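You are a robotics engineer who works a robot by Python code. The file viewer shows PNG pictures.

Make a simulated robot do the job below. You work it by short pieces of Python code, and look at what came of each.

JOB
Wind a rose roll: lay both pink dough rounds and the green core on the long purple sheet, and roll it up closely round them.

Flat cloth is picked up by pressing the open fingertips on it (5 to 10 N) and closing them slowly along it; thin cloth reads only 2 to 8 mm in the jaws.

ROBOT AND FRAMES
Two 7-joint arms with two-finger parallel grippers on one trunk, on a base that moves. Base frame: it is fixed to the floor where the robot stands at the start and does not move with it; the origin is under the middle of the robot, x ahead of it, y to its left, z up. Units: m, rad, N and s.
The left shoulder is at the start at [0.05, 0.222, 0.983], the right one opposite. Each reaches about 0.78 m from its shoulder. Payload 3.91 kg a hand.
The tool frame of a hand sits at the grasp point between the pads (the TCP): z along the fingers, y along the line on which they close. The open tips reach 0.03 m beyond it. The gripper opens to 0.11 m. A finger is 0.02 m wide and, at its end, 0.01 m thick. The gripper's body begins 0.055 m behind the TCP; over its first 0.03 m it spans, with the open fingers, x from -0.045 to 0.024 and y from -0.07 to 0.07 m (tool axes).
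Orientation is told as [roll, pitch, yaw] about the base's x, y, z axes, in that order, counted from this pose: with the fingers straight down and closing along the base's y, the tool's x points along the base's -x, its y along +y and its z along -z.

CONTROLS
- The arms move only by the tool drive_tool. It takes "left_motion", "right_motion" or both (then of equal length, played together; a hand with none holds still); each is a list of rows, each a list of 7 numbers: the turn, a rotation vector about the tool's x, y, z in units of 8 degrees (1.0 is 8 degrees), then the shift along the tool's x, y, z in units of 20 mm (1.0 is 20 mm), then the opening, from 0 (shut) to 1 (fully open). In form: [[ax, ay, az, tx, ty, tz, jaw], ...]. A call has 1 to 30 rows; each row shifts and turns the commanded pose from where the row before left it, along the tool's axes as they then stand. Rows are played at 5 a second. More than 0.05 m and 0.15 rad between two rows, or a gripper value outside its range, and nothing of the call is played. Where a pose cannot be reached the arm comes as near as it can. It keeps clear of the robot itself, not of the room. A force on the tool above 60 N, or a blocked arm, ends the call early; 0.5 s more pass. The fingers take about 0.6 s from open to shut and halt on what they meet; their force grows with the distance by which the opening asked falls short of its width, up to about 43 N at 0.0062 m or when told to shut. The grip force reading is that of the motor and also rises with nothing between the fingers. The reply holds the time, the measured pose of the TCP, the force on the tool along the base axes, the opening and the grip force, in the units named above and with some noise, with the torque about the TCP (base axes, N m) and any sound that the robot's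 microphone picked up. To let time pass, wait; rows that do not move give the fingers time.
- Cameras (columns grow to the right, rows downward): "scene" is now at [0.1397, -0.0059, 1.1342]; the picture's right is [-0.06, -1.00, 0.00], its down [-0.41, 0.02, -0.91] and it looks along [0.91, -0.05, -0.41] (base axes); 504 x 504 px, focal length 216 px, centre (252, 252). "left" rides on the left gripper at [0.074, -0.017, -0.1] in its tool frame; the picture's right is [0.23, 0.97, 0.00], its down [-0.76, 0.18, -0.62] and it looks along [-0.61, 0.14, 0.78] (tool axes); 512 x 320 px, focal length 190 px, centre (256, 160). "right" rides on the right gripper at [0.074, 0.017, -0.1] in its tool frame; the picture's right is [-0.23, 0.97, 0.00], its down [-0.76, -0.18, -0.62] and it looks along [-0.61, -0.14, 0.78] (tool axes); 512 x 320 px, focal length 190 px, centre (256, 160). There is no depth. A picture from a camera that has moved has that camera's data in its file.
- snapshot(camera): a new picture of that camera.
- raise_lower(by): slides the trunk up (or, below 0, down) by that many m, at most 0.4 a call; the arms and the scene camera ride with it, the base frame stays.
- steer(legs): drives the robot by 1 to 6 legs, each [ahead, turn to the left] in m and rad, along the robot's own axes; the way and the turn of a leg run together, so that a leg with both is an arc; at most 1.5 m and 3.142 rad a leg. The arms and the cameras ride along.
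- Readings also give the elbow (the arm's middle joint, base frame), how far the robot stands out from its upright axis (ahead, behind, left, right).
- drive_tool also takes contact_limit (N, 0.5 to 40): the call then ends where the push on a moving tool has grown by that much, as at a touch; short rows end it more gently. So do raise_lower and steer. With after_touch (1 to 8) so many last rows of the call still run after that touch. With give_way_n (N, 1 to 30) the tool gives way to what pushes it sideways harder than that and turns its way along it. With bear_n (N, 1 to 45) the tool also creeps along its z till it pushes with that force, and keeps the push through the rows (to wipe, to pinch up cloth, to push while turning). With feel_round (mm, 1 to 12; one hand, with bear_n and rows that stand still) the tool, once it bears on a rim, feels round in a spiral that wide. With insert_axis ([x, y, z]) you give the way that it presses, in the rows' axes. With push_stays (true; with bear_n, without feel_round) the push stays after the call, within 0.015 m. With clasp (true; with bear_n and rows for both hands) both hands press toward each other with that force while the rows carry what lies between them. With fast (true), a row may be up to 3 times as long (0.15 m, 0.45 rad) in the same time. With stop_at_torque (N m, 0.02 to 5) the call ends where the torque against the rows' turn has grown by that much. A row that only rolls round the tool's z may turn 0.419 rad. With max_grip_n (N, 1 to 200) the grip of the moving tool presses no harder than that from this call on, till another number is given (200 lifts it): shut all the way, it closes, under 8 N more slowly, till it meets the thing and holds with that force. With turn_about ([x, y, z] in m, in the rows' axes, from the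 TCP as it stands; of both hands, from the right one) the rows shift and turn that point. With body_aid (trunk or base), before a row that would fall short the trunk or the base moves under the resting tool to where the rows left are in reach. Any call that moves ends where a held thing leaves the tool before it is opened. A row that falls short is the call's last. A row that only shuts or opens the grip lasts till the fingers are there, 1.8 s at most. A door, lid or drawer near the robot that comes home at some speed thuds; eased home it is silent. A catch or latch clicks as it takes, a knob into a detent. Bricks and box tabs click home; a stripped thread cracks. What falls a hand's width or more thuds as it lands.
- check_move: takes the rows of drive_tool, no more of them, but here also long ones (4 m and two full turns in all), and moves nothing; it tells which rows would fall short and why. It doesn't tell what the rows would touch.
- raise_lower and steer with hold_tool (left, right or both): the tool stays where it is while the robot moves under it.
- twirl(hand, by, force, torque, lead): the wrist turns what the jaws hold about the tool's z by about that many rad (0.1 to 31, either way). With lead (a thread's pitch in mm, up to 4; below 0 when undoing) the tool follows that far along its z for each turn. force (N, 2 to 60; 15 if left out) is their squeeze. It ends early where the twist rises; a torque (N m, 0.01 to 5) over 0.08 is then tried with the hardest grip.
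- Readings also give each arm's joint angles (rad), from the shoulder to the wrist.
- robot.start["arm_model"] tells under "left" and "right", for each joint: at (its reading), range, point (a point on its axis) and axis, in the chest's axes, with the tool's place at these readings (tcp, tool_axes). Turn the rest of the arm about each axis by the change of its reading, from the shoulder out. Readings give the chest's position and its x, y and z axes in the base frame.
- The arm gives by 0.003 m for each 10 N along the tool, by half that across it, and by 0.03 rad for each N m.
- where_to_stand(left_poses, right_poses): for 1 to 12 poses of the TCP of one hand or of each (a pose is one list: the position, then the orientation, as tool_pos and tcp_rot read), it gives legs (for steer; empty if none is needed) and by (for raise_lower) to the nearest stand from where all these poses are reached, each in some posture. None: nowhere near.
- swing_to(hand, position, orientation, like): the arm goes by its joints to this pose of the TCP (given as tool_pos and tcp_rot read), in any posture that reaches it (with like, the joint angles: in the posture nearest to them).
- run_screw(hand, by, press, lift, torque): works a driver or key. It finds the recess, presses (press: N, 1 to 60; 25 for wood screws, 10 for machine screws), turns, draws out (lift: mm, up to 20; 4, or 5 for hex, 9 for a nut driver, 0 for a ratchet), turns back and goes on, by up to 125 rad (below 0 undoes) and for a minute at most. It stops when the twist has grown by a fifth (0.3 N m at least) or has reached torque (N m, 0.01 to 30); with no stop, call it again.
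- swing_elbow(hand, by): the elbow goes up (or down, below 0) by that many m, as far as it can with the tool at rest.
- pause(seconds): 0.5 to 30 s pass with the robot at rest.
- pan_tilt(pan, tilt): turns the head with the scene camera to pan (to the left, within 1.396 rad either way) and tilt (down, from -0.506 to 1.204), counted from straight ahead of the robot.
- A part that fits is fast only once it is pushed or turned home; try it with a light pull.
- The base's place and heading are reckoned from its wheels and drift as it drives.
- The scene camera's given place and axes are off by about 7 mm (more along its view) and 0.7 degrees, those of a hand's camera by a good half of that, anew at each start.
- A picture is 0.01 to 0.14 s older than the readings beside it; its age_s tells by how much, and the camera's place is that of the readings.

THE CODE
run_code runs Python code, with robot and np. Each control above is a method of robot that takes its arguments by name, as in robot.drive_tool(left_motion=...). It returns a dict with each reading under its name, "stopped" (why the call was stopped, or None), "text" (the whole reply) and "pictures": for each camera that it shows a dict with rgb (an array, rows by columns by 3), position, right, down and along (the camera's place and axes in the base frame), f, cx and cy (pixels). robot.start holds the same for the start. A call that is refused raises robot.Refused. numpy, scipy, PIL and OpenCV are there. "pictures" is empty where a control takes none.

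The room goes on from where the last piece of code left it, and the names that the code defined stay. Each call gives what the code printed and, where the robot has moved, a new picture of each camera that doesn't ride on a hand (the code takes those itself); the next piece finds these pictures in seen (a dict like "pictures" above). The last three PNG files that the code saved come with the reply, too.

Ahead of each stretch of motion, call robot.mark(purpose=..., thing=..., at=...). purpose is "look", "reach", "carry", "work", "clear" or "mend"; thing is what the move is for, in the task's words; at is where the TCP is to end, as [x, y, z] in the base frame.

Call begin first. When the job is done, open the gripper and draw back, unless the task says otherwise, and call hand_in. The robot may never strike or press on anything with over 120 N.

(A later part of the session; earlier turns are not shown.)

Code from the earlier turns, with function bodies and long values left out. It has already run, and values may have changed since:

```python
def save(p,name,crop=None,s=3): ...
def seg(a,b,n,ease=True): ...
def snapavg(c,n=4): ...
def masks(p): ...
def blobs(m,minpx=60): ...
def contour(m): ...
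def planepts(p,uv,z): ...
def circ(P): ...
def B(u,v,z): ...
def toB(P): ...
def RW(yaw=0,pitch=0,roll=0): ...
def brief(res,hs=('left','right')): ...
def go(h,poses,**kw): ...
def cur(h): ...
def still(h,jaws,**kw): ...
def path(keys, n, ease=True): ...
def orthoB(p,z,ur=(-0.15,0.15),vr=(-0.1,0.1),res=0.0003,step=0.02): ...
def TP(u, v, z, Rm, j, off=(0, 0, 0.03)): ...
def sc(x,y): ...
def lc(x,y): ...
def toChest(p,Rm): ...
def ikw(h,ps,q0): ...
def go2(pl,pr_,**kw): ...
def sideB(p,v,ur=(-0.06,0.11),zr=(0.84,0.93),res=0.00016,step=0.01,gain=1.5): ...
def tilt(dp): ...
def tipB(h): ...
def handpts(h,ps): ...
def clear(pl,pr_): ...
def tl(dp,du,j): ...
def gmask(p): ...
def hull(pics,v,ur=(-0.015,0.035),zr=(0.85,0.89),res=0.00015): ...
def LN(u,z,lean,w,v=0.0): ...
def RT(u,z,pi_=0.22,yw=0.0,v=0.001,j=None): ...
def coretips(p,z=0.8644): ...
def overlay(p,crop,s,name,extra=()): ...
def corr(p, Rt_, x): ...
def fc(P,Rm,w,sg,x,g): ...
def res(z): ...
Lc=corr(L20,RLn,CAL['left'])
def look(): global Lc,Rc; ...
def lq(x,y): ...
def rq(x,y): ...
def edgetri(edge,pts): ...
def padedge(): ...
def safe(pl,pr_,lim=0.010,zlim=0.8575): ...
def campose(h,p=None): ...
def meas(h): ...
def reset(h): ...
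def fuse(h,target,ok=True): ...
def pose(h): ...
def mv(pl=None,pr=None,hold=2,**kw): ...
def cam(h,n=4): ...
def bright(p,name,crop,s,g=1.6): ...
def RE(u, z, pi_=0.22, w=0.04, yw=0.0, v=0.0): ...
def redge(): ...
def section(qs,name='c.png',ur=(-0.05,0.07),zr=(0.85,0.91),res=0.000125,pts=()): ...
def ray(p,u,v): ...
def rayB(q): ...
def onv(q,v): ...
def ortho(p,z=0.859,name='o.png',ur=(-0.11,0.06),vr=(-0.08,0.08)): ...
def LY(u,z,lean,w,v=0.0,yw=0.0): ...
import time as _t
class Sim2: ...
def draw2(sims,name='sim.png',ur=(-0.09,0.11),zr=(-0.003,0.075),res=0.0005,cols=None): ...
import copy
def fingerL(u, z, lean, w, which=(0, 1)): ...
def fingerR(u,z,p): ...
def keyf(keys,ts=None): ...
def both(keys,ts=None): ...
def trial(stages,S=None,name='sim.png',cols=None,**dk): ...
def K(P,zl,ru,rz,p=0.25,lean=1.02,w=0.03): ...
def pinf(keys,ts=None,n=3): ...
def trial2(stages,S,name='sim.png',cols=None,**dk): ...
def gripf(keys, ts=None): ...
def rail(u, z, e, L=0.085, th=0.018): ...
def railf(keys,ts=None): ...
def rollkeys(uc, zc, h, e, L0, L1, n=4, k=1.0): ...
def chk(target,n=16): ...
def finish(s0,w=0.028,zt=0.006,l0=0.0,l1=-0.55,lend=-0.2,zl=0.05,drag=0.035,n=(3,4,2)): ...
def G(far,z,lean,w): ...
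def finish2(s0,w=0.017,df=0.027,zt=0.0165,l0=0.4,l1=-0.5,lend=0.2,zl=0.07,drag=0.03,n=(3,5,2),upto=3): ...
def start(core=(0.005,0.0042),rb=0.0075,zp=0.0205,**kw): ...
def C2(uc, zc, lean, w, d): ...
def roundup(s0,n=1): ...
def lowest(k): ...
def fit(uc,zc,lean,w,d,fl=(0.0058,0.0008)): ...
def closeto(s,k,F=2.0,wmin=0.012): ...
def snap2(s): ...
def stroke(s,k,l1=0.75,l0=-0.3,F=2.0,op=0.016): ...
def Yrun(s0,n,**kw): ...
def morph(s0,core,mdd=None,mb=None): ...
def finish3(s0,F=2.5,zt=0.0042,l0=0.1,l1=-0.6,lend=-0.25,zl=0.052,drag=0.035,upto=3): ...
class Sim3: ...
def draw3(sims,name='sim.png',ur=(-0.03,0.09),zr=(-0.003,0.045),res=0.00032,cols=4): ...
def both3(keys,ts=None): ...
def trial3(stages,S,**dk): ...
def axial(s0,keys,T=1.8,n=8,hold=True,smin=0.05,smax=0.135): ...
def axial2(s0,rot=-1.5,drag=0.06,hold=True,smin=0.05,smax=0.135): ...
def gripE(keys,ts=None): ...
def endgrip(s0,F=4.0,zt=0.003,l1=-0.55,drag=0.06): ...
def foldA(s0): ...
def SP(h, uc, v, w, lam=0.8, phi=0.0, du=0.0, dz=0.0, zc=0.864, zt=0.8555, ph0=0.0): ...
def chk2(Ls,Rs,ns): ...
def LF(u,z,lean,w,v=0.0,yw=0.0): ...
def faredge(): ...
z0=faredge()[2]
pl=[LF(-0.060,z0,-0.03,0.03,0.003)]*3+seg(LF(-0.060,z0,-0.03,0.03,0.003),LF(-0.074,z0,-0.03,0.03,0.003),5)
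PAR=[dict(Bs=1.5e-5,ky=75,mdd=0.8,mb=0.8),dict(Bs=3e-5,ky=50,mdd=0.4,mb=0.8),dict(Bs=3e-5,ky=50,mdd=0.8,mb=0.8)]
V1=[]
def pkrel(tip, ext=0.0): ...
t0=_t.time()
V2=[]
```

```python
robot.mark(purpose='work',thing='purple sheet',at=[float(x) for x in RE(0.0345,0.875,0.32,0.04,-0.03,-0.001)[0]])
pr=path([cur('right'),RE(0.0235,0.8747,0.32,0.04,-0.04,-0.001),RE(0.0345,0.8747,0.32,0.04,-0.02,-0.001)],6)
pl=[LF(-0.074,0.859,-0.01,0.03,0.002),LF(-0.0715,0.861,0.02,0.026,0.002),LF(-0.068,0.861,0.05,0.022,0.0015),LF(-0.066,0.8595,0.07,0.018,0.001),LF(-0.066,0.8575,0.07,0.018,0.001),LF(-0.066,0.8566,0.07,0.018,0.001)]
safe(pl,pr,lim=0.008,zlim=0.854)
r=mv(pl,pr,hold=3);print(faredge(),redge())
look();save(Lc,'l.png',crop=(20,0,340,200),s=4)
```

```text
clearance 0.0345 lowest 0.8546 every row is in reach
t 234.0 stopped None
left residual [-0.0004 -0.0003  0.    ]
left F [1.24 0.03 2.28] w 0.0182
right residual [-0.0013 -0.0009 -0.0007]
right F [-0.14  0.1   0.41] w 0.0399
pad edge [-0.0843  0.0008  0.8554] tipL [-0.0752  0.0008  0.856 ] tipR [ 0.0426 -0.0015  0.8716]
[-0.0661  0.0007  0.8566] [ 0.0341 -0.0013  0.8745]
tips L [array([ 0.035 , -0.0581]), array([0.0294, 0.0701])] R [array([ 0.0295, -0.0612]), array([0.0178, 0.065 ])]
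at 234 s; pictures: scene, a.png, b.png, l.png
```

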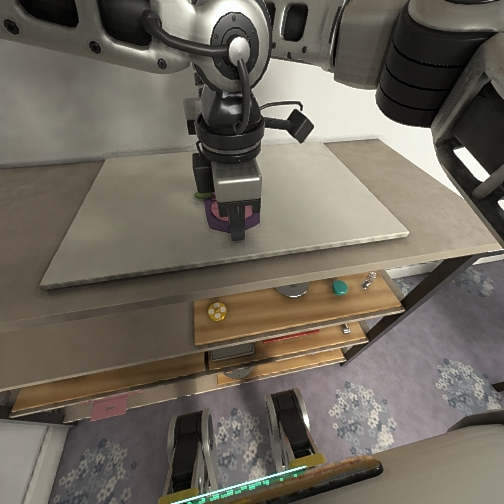

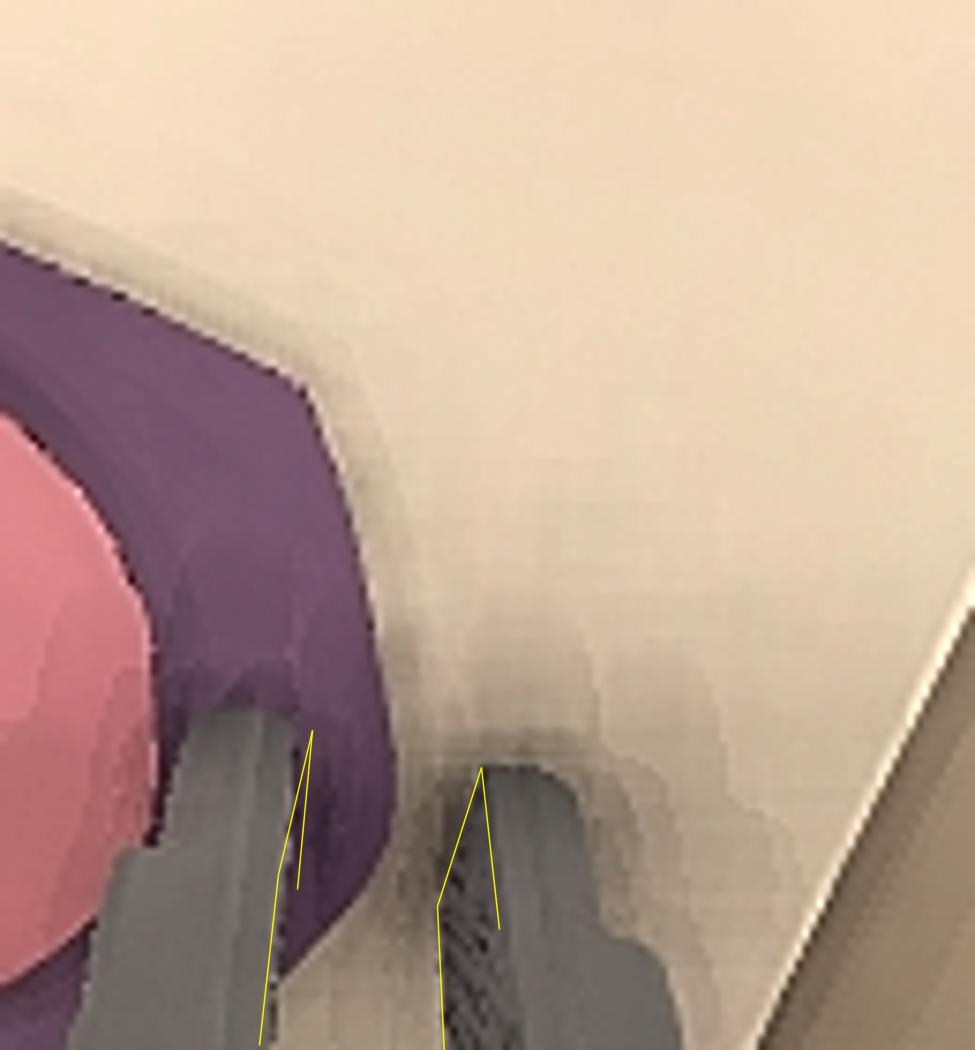

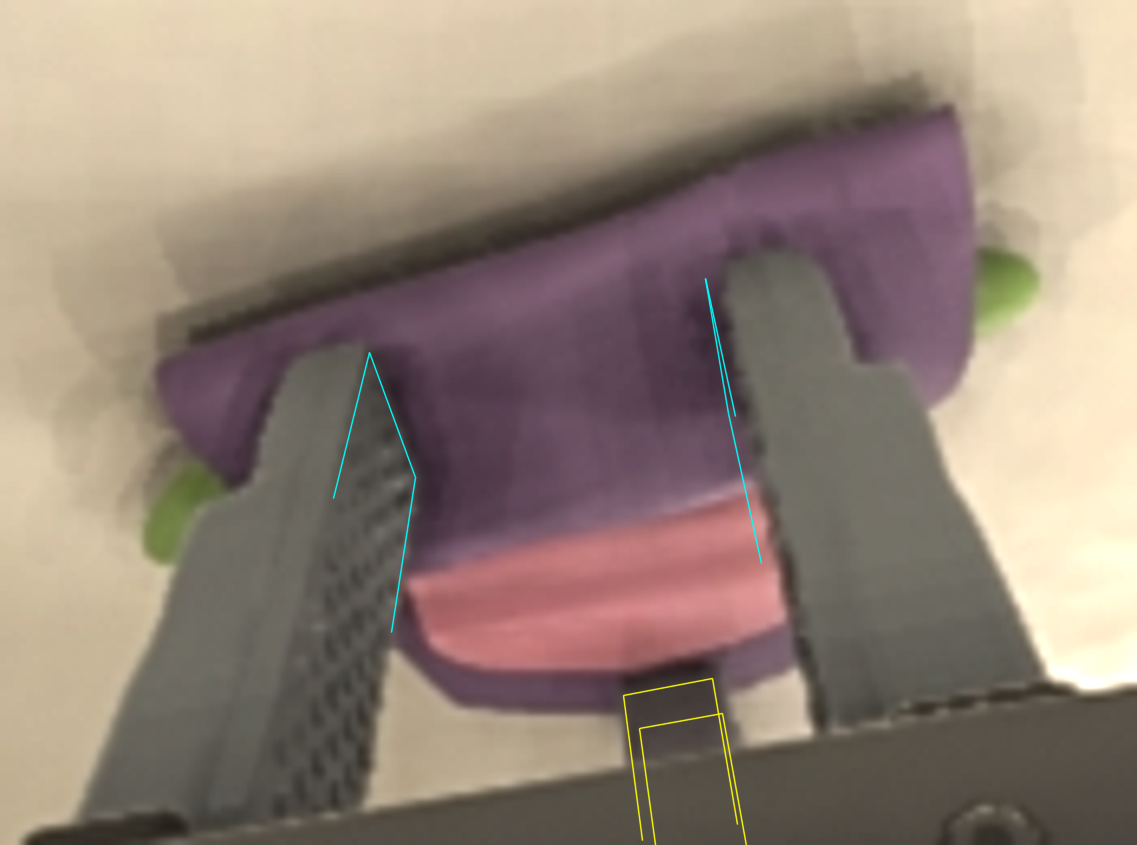

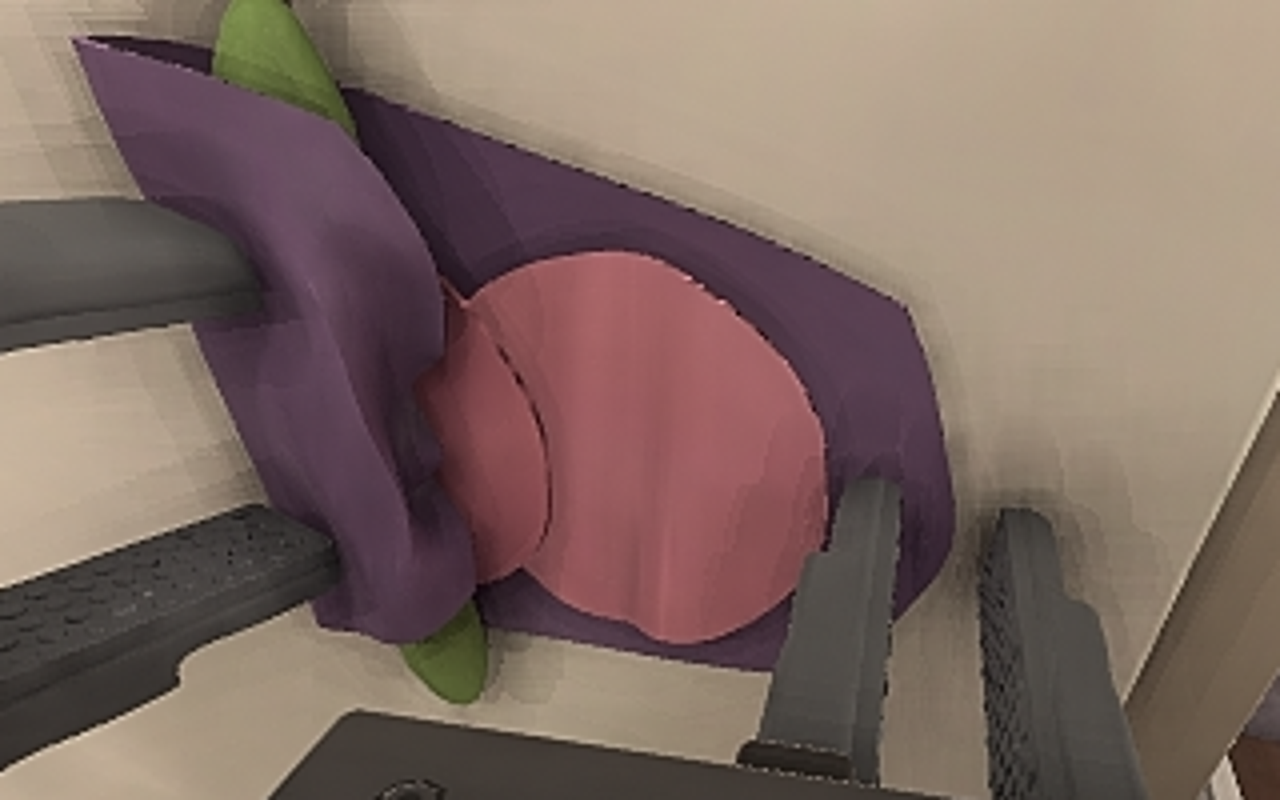

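```python
robot.mark(purpose='reach',thing='purple sheet',at=[float(x) for x in LF(-0.066,0.858,-0.3,0.012,0.001)[0]])
pl=[LF(-0.066,0.8566,0.08,0.015,0.001),LF(-0.066,0.8566,0.09,0.0118,0.001),LF(-0.066,0.8566,0.09,0.0118,0.001),LF(-0.066,0.8567,-0.04,0.0118,0.001),LF(-0.0658,0.8574,-0.17,0.0118,0.001),LF(-0.0656,0.858,-0.29,0.0118,0.001)]
safe(pl,[cur('right')]*6,lim=0.005,zlim=0.853)
r=mv(pl,None,hold=2);print(faredge())
look()
```

```text
clearance 0.0001 lowest 0.8546 every row is in reach
Traceback (most recent call last):
  File "code180", line 4, in <module>
    safe(pl,[cur('right')]*6,lim=0.005,zlim=0.853)
    ~~~~^^^^^^^^^^^^^^^^^^^^^^^^^^^^^^^^^^^^^^^^^^
  File "code70", line 5, in safe
    print('clearance',m,'lowest',zl,t);assert m>=lim and zl>=zlim and t.startswith('every row'),cs
                                              ^^^^^^^^^^^^^^^^^^^^^^^^^^^^^^^^^^^^^^^^^^^^^^^^^
AssertionError: [(0.0403, array([ 0.028, -0.025,  0.971]), 0.8546), (0.0397, array([ 0.028, -0.025,  0.971]), 0.8546), (0.0397, array([ 0.028, -0.025,  0.971]), 0.8546), (0.0252, array([ 0.028, -0.025,  0.971]), 0.8563), (0.0094, array([ 0.028, -0.025,  0.971]), 0.8557), (0.0001, array([0.034, 0.014, 0.969]), 0.8551)]
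at 234 s; pictures: scene
```

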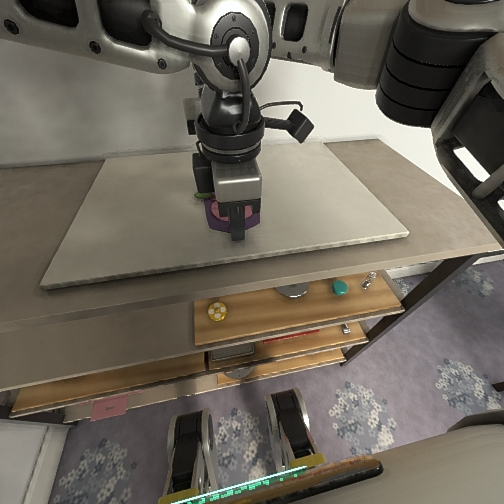

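```python
robot.mark(purpose='reach',thing='purple sheet',at=[float(x) for x in LF(-0.066,0.8587,-0.1,0.012,0.001)[0]])
pl=[LF(-0.066,0.8566,0.08,0.015,0.001),LF(-0.066,0.8566,0.09,0.0115,0.001),LF(-0.066,0.8566,0.09,0.0115,0.001),LF(-0.0658,0.8573,-0.01,0.0115,0.001),LF(-0.0654,0.8587,-0.10,0.0115,0.001)]
safe(pl,[cur('right')]*5,lim=0.008,zlim=0.853)
r=mv(pl,None,hold=2);print(faredge())
look()
```

```text
clearance 0.0175 lowest 0.8546 every row is in reach
t 235.5 stopped None
left residual [-0.      0.0008 -0.0011]
left F [0.52 0.26 0.56] w 0.0124
right residual [-0.0011 -0.0008 -0.    ]
right F [ 0.3  -0.24  0.08] w 0.0399
pad edge [-0.0773  0.0013  0.8595] tipL [-0.0712  0.0013  0.8588] tipR [ 0.0423 -0.0018  0.8716]
[-0.065   0.0013  0.8582]
tips L [array([ 0.0354, -0.0579]), array([0.0282, 0.0641])] R [array([ 0.0293, -0.0611]), array([0.0176, 0.0644])]
at 236 s; pictures: scene, a.png, b.png
```

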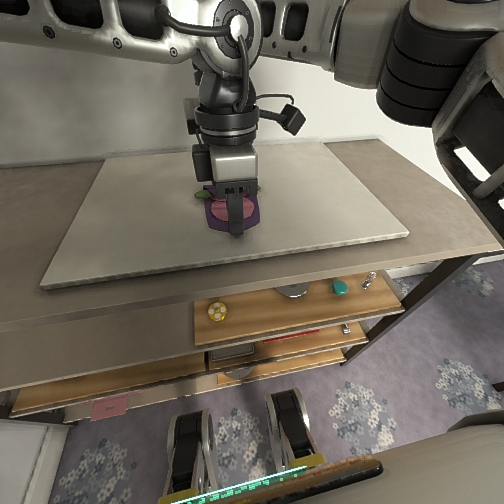

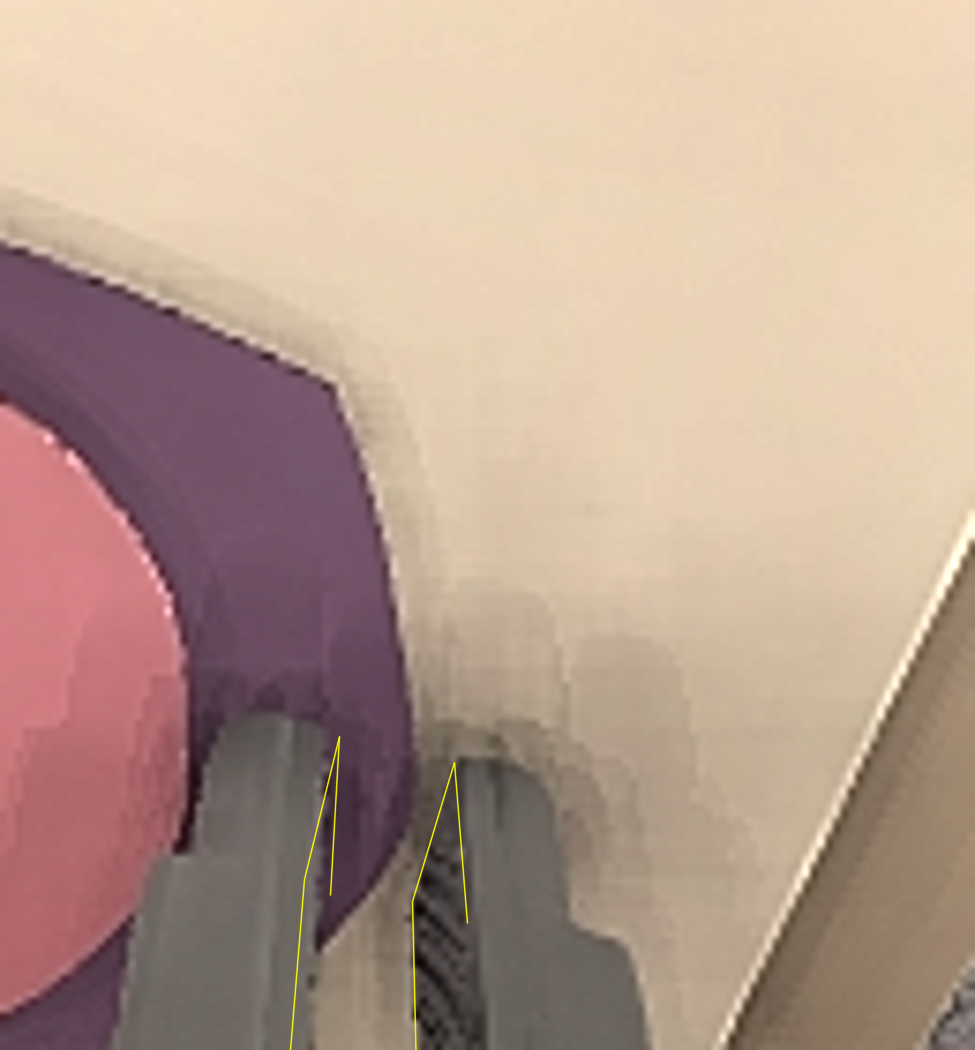

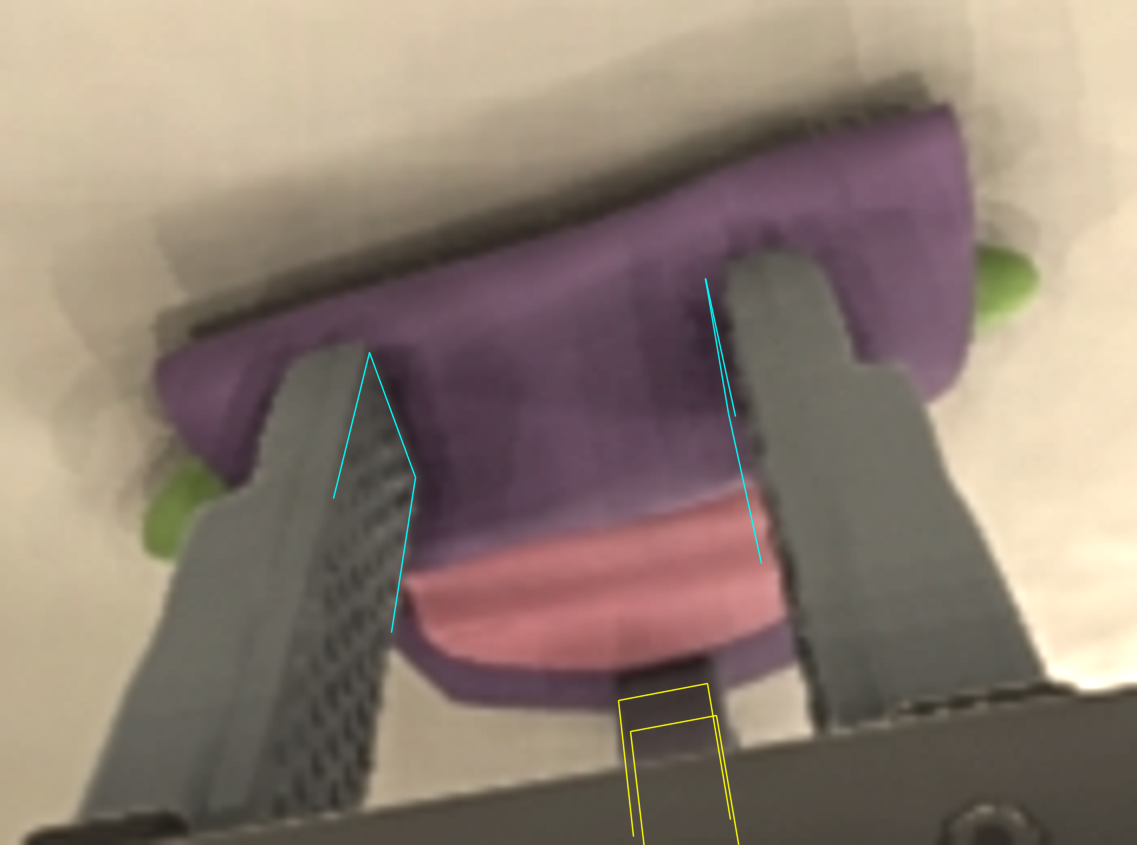

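```python
robot.mark(purpose='mend',thing='purple sheet',at=[float(x) for x in LF(-0.062,0.8567,0.1,0.008,0.001)[0]])
pl=[LF(-0.064,0.8602,-0.02,0.016,0.001),LF(-0.0625,0.8598,0.05,0.021,0.001),LF(-0.0622,0.8578,0.07,0.021,0.001),LF(-0.0622,0.8565,0.07,0.021,0.001),
    LF(-0.0625,0.8565,0.08,0.0175,0.001),LF(-0.0627,0.8565,0.09,0.014,0.001),LF(-0.0627,0.8565,0.10,0.0105,0.001)]
safe(pl,[cur('right')]*len(pl),lim=0.008,zlim=0.853)
r=mv(pl,None,hold=2);print(faredge())
look()
```

```text
clearance 0.0275 lowest 0.8543 every row is in reach
t 237.4 stopped None
left residual [-0.0002 -0.0008 -0.    ]
left F [-2.25  0.35  3.01] w 0.0098
right residual [-0.0008 -0.0004 -0.0001]
right F [0.21 0.28 0.7 ] w 0.0399
pad edge [-0.0729  0.0007  0.8555] tipL [-0.068   0.0007  0.856 ] tipR [ 0.042  -0.0019  0.8716]
[-0.0631  0.0007  0.8565]
tips L [array([ 0.0351, -0.0593]), array([0.0288, 0.0685])] R [array([ 0.0296, -0.0614]), array([0.0179, 0.064 ])]
at 237 s; pictures: scene, a.png, b.png
```

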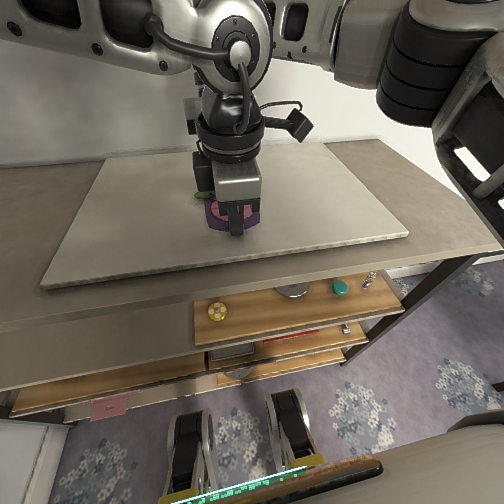

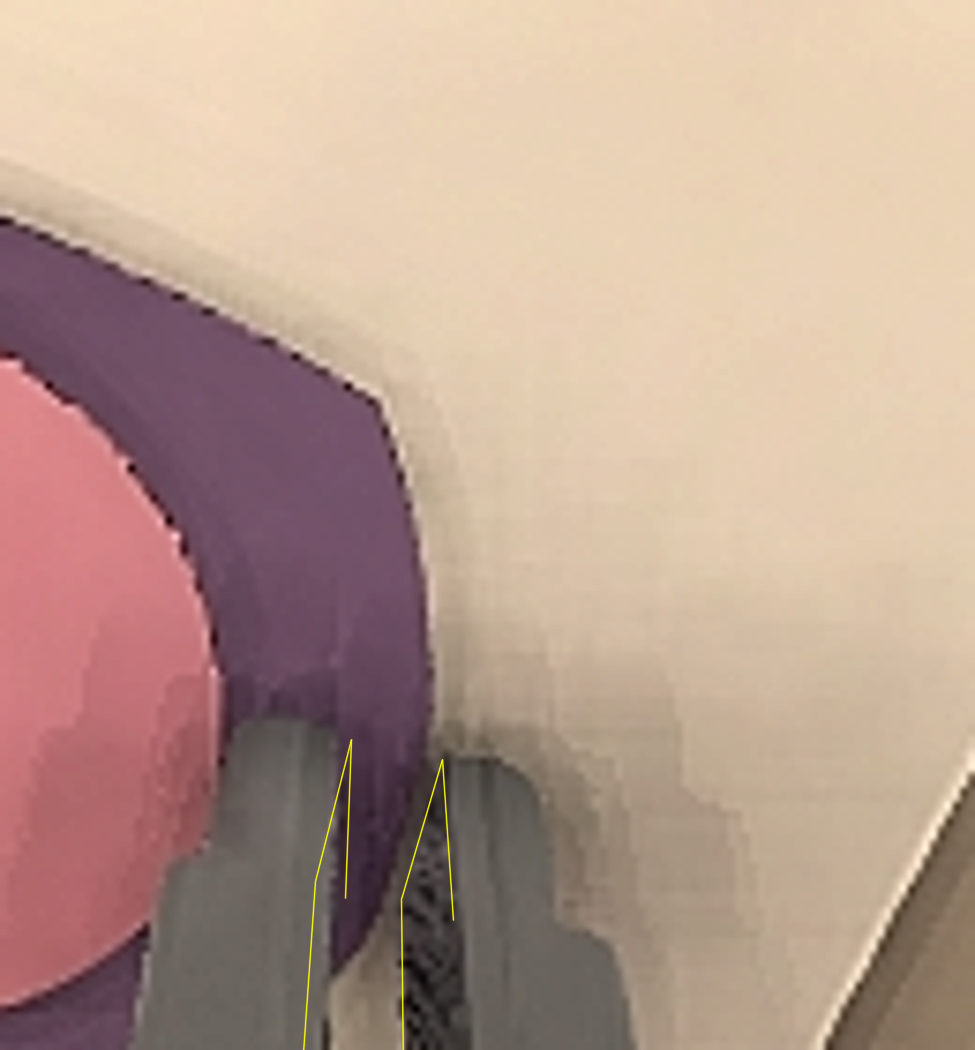

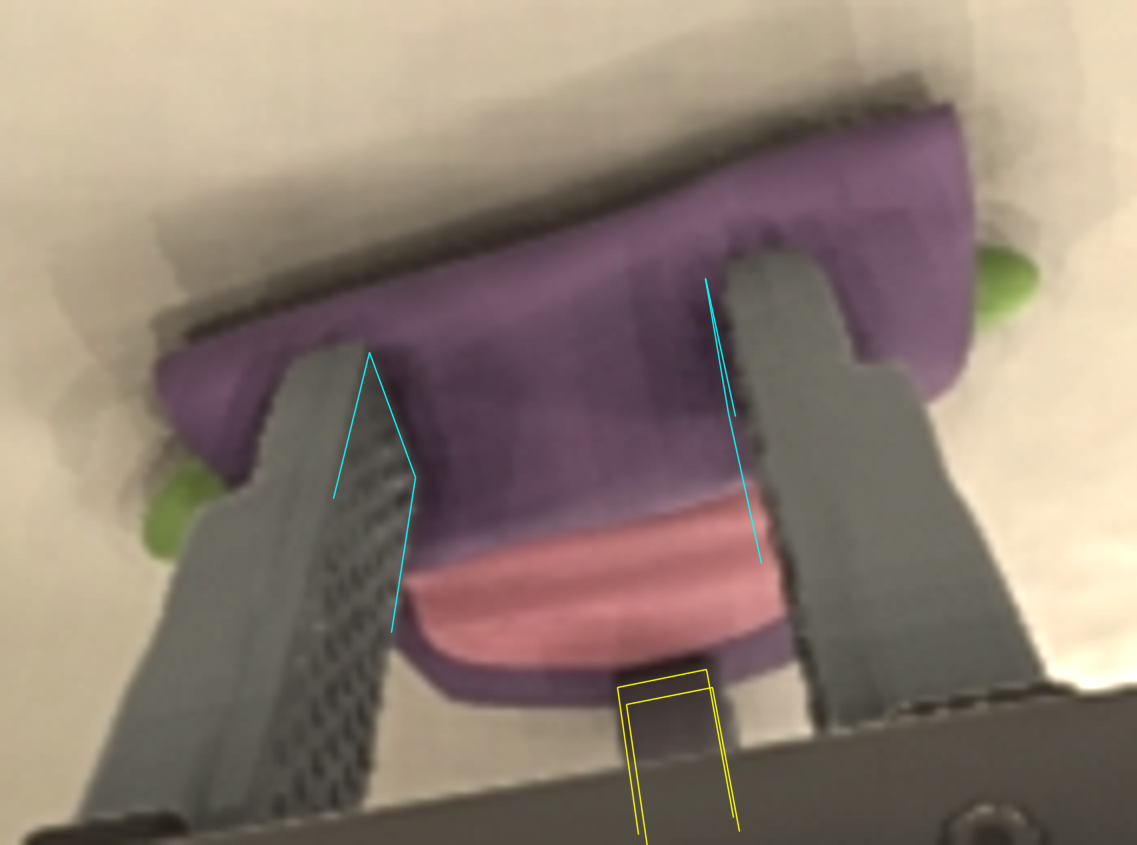

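```python
robot.mark(purpose='reach',thing='purple sheet',at=[float(x) for x in LF(-0.063,0.8567,0.1,0.001,0.001)[0]])
pl=[LF(-0.0631,0.8565,0.11,0.0062,0.001),LF(-0.0633,0.8565,0.11,0.0062,0.001),LF(-0.0635,0.8566,0.11,0.0011,0.001)]
r=mv(pl,None,hold=3);print(faredge(),r['left_gripper_force'])
look()
```

```text
t 238.7 stopped None
left residual [0.0014 0.0006 0.0005]
left F [-1.73 -0.14  2.68] w 0.0
right residual [-0.0006 -0.0003 -0.    ]
right F [ 0.01 -0.19  0.22] w 0.0399
pad edge [-0.0636  0.0012  0.8567] tipL [-0.0636  0.0012  0.8567] tipR [ 0.0418 -0.002   0.8716]
[-0.0636  0.0012  0.8567] 22.9
tips L [array([ 0.0362, -0.0596]), array([0.0315, 0.0691])] R [array([ 0.0302, -0.0617]), array([0.0201, 0.0639])]
at 239 s; pictures: scene, a.png, b.png
```

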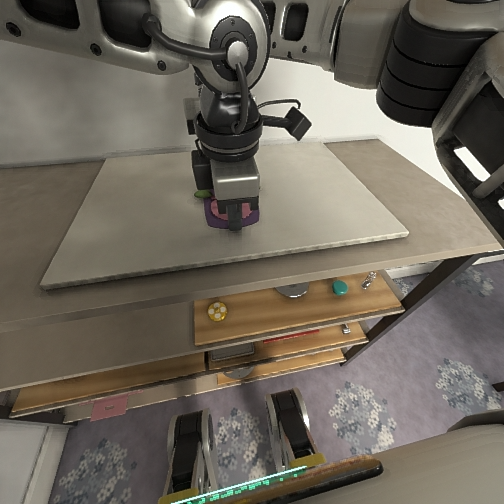

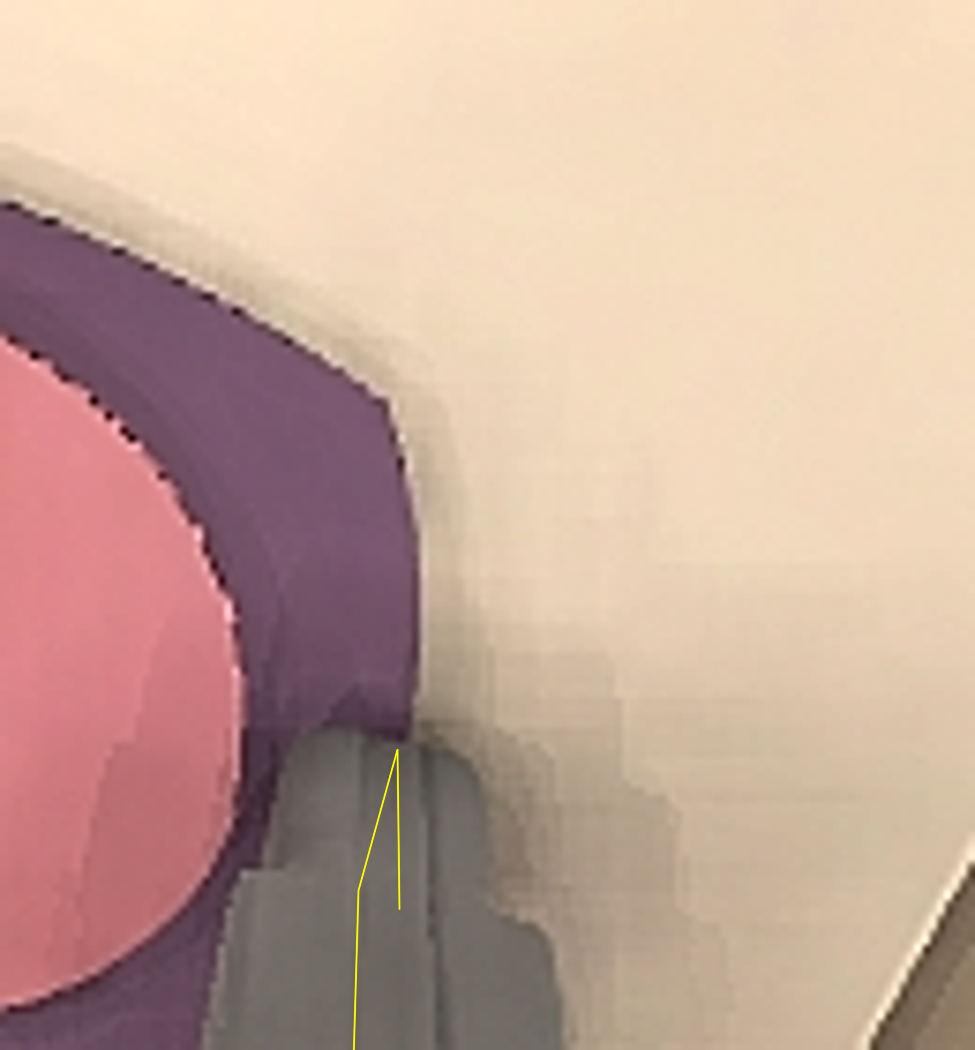

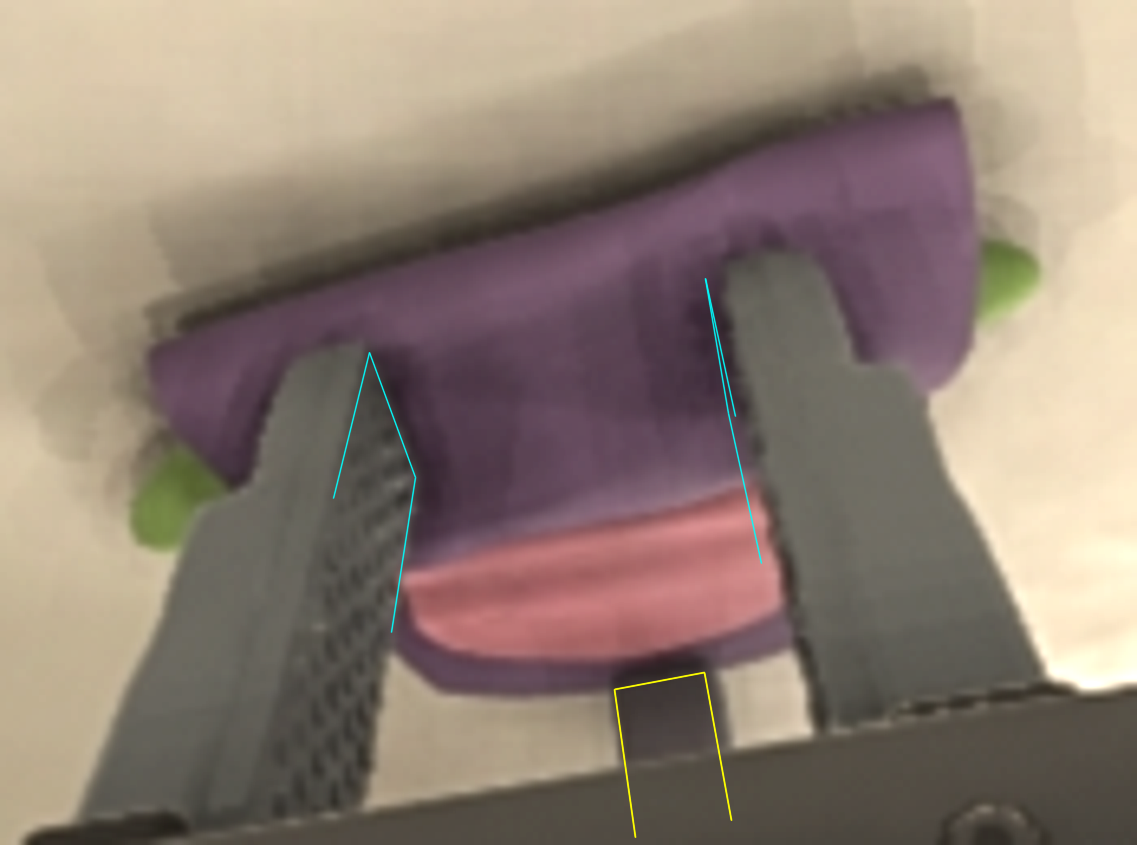

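```python
robot.mark(purpose='carry',thing='purple sheet',at=[float(x) for x in LF(-0.064,0.867,0.3,0.001,0.001)[0]])
pl=path([cur('left'),LF(-0.0638,0.860,0.16,0.0011,0.001),LF(-0.064,0.867,0.32,0.0011,0.001)],4)
r=mv(pl,None,hold=1);print(faredge(),r['left_gripper_force'])
look()
```

```text
t 239.8 stopped None
left residual [ 0.0012 -0.0006 -0.0007]
left F [-0.65 -0.31  0.3 ] w 0.0
right residual [-0.0003 -0.0002 -0.0001]
right F [ 0.37 -0.25  0.4 ] w 0.0399
pad edge [-0.0642  0.0008  0.8666] tipL [-0.0642  0.0008  0.8666] tipR [ 0.0417 -0.0021  0.8716]
[-0.0642  0.0008  0.8666] 23.1
tips L [array([ 0.0372, -0.0582]), array([0.033 , 0.0702])] R [array([ 0.0297, -0.0618]), array([0.0193, 0.0636])]
at 240 s; pictures: scene, a.png, b.png
```

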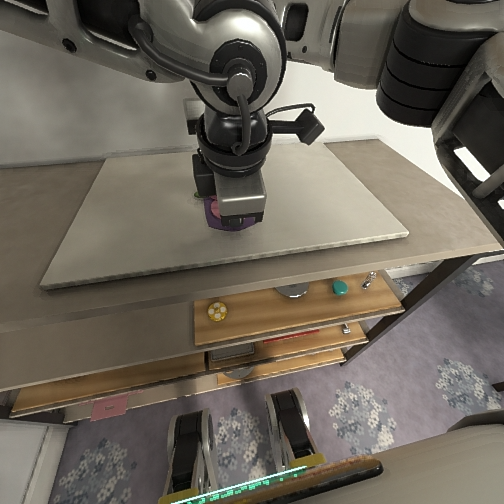

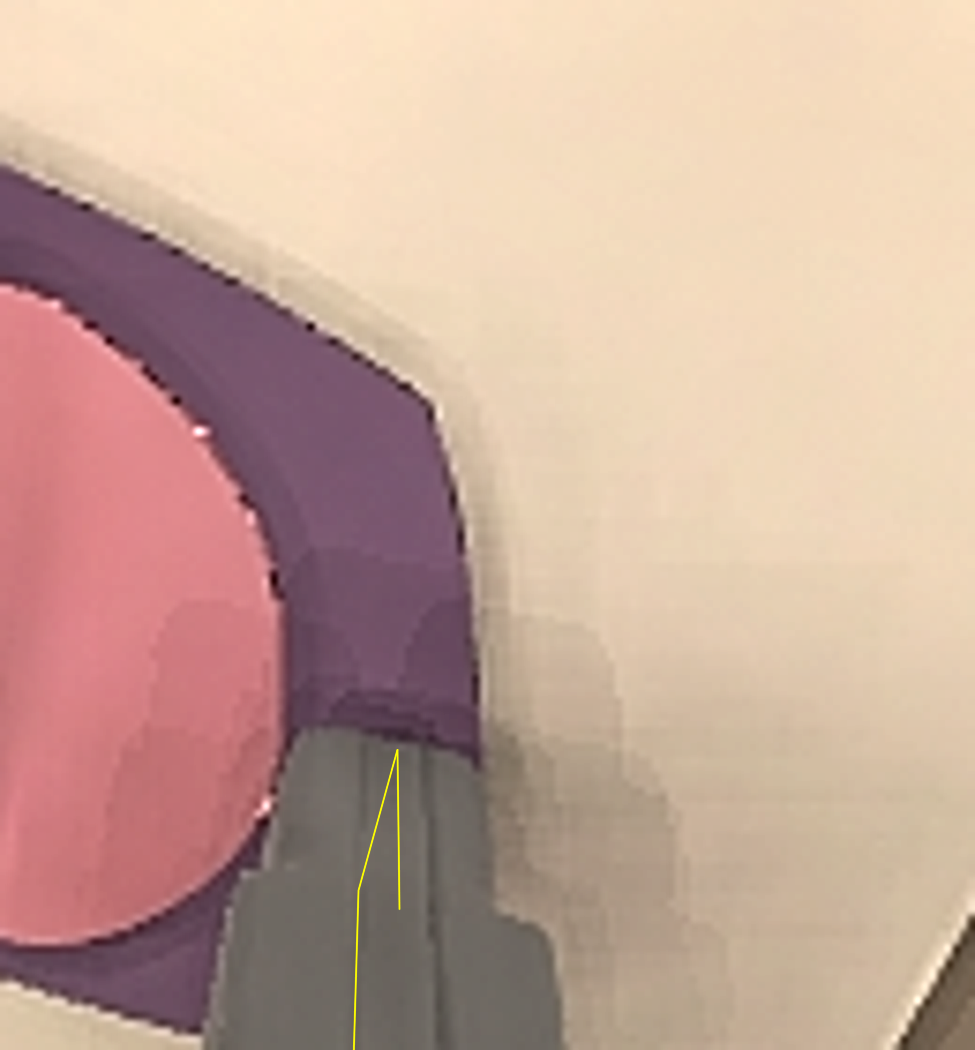

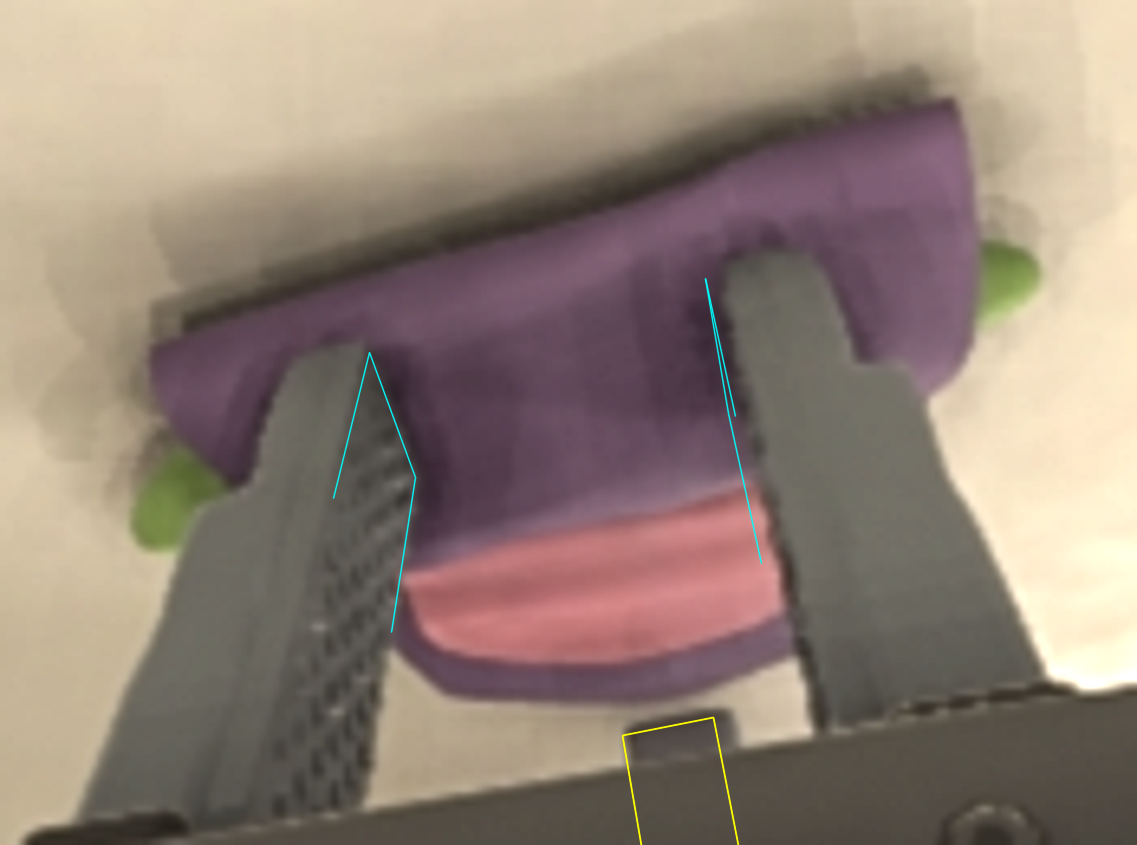

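```python
robot.mark(purpose='mend',thing='purple sheet',at=[float(x) for x in LN(-0.066,0.865,0.3,0.046,0.001)[0]])
pl=[LN(-0.071,0.8655,0.24,0.018,0.001),LN(-0.079,0.8625,0.16,0.036,0.001),LN(-0.081,0.8585,0.11,0.046,0.001),LN(-0.080,0.8558,0.10,0.046,0.001),LN(-0.077,0.8556,0.10,0.046,0.001),
    LN(-0.073,0.8556,0.10,0.046,0.001),LN(-0.0695,0.8556,0.10,0.046,0.001)]
safe(pl,[cur('right')]*len(pl),lim=0.008,zlim=0.853)
r=mv(pl,None,hold=2)
look()
```

```text
clearance 0.0148 lowest 0.8546 every row is in reach
t 241.7 stopped None
left residual [ 0.001  -0.001  -0.0002]
left F [-0.89  0.08  0.07] w 0.0462
right residual [-0.0002 -0.0001 -0.0001]
right F [-0.22  0.18 -0.02] w 0.0399
pad edge [-0.0693  0.0007  0.8555] tipL [-0.0463  0.0006  0.8578] tipR [ 0.0417 -0.0022  0.8716]
tips L [array([ 0.0357, -0.0593]), array([0.0306, 0.069 ])] R [array([ 0.0297, -0.0618]), array([0.0193, 0.0636])]
at 242 s; pictures: scene, a.png, b.png
```

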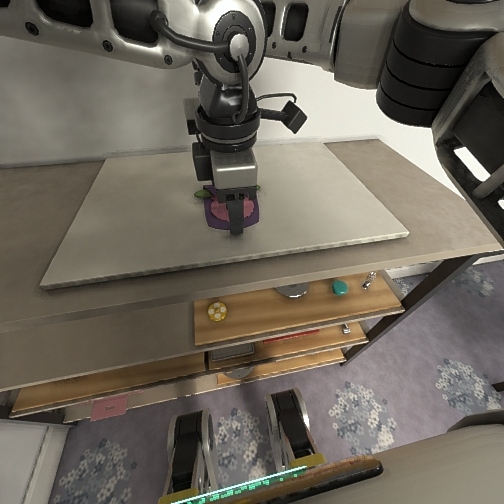

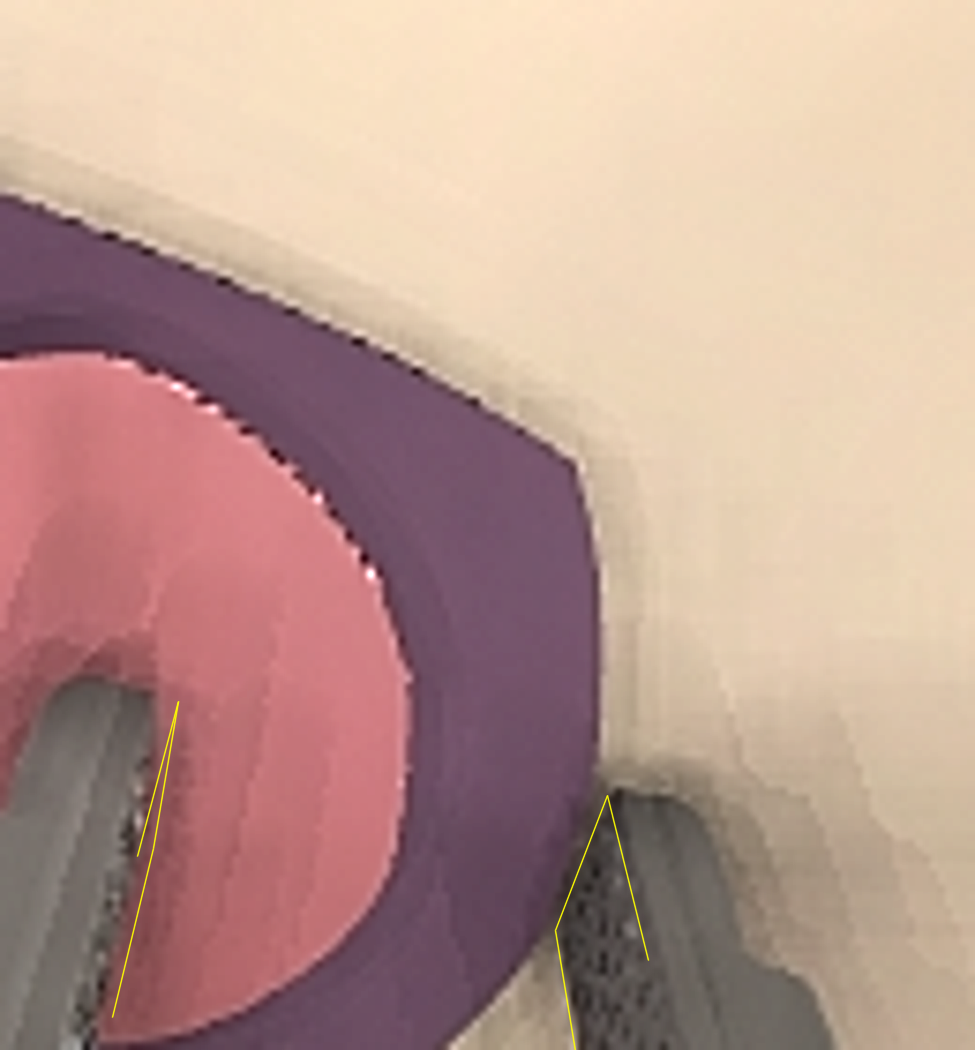

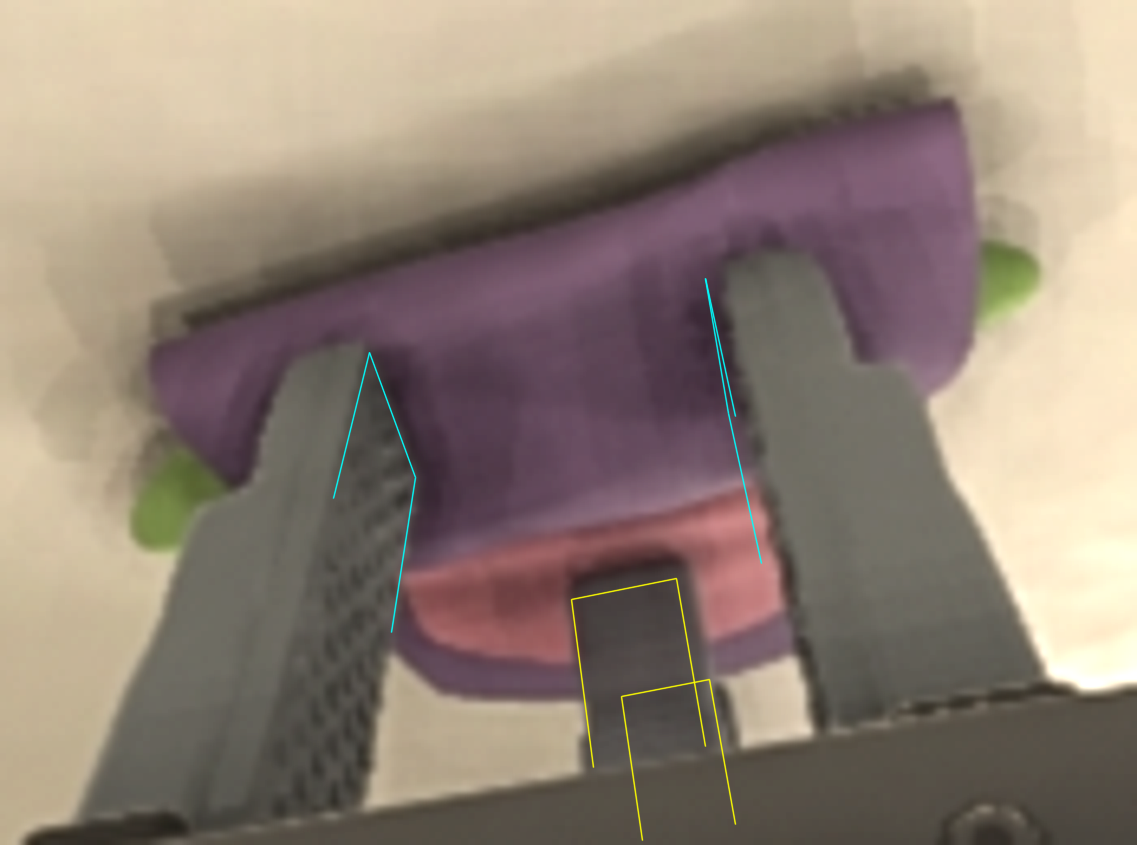

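```python
robot.mark(purpose='mend',thing='purple sheet',at=[float(x) for x in LN(-0.061,0.866,0.35,0.046,0.001)[0]])
pl=[LN(-0.0675,0.8557,0.10,0.046,0.001),LN(-0.066,0.857,0.13,0.046,0.001),LN(-0.0648,0.8595,0.19,0.046,0.001),LN(-0.0635,0.8625,0.27,0.046,0.001),LN(-0.062,0.8655,0.35,0.046,0.001)]
safe(pl,[cur('right')]*len(pl),lim=0.008,zlim=0.853)
r=mv(pl,None,hold=2)
look()
```

```text
clearance 0.0128 lowest 0.8547 every row is in reach
t 243.2 stopped None
left residual [-0.0001  0.0007  0.0009]
left F [-0.02 -0.12 -0.05] w 0.0462
right residual [-0.     -0.     -0.0002]
right F [-0.36 -0.05  0.41] w 0.0399
pad edge [-0.0621  0.0012  0.8658] tipL [-0.0404  0.0012  0.8737] tipR [ 0.0417 -0.0022  0.8715]
tips L [array([ 0.0359, -0.0591]), array([0.0335, 0.0671])] R [array([ 0.0295, -0.062 ]), array([0.0195, 0.0636])]
at 243 s; pictures: scene, a.png, b.png
```

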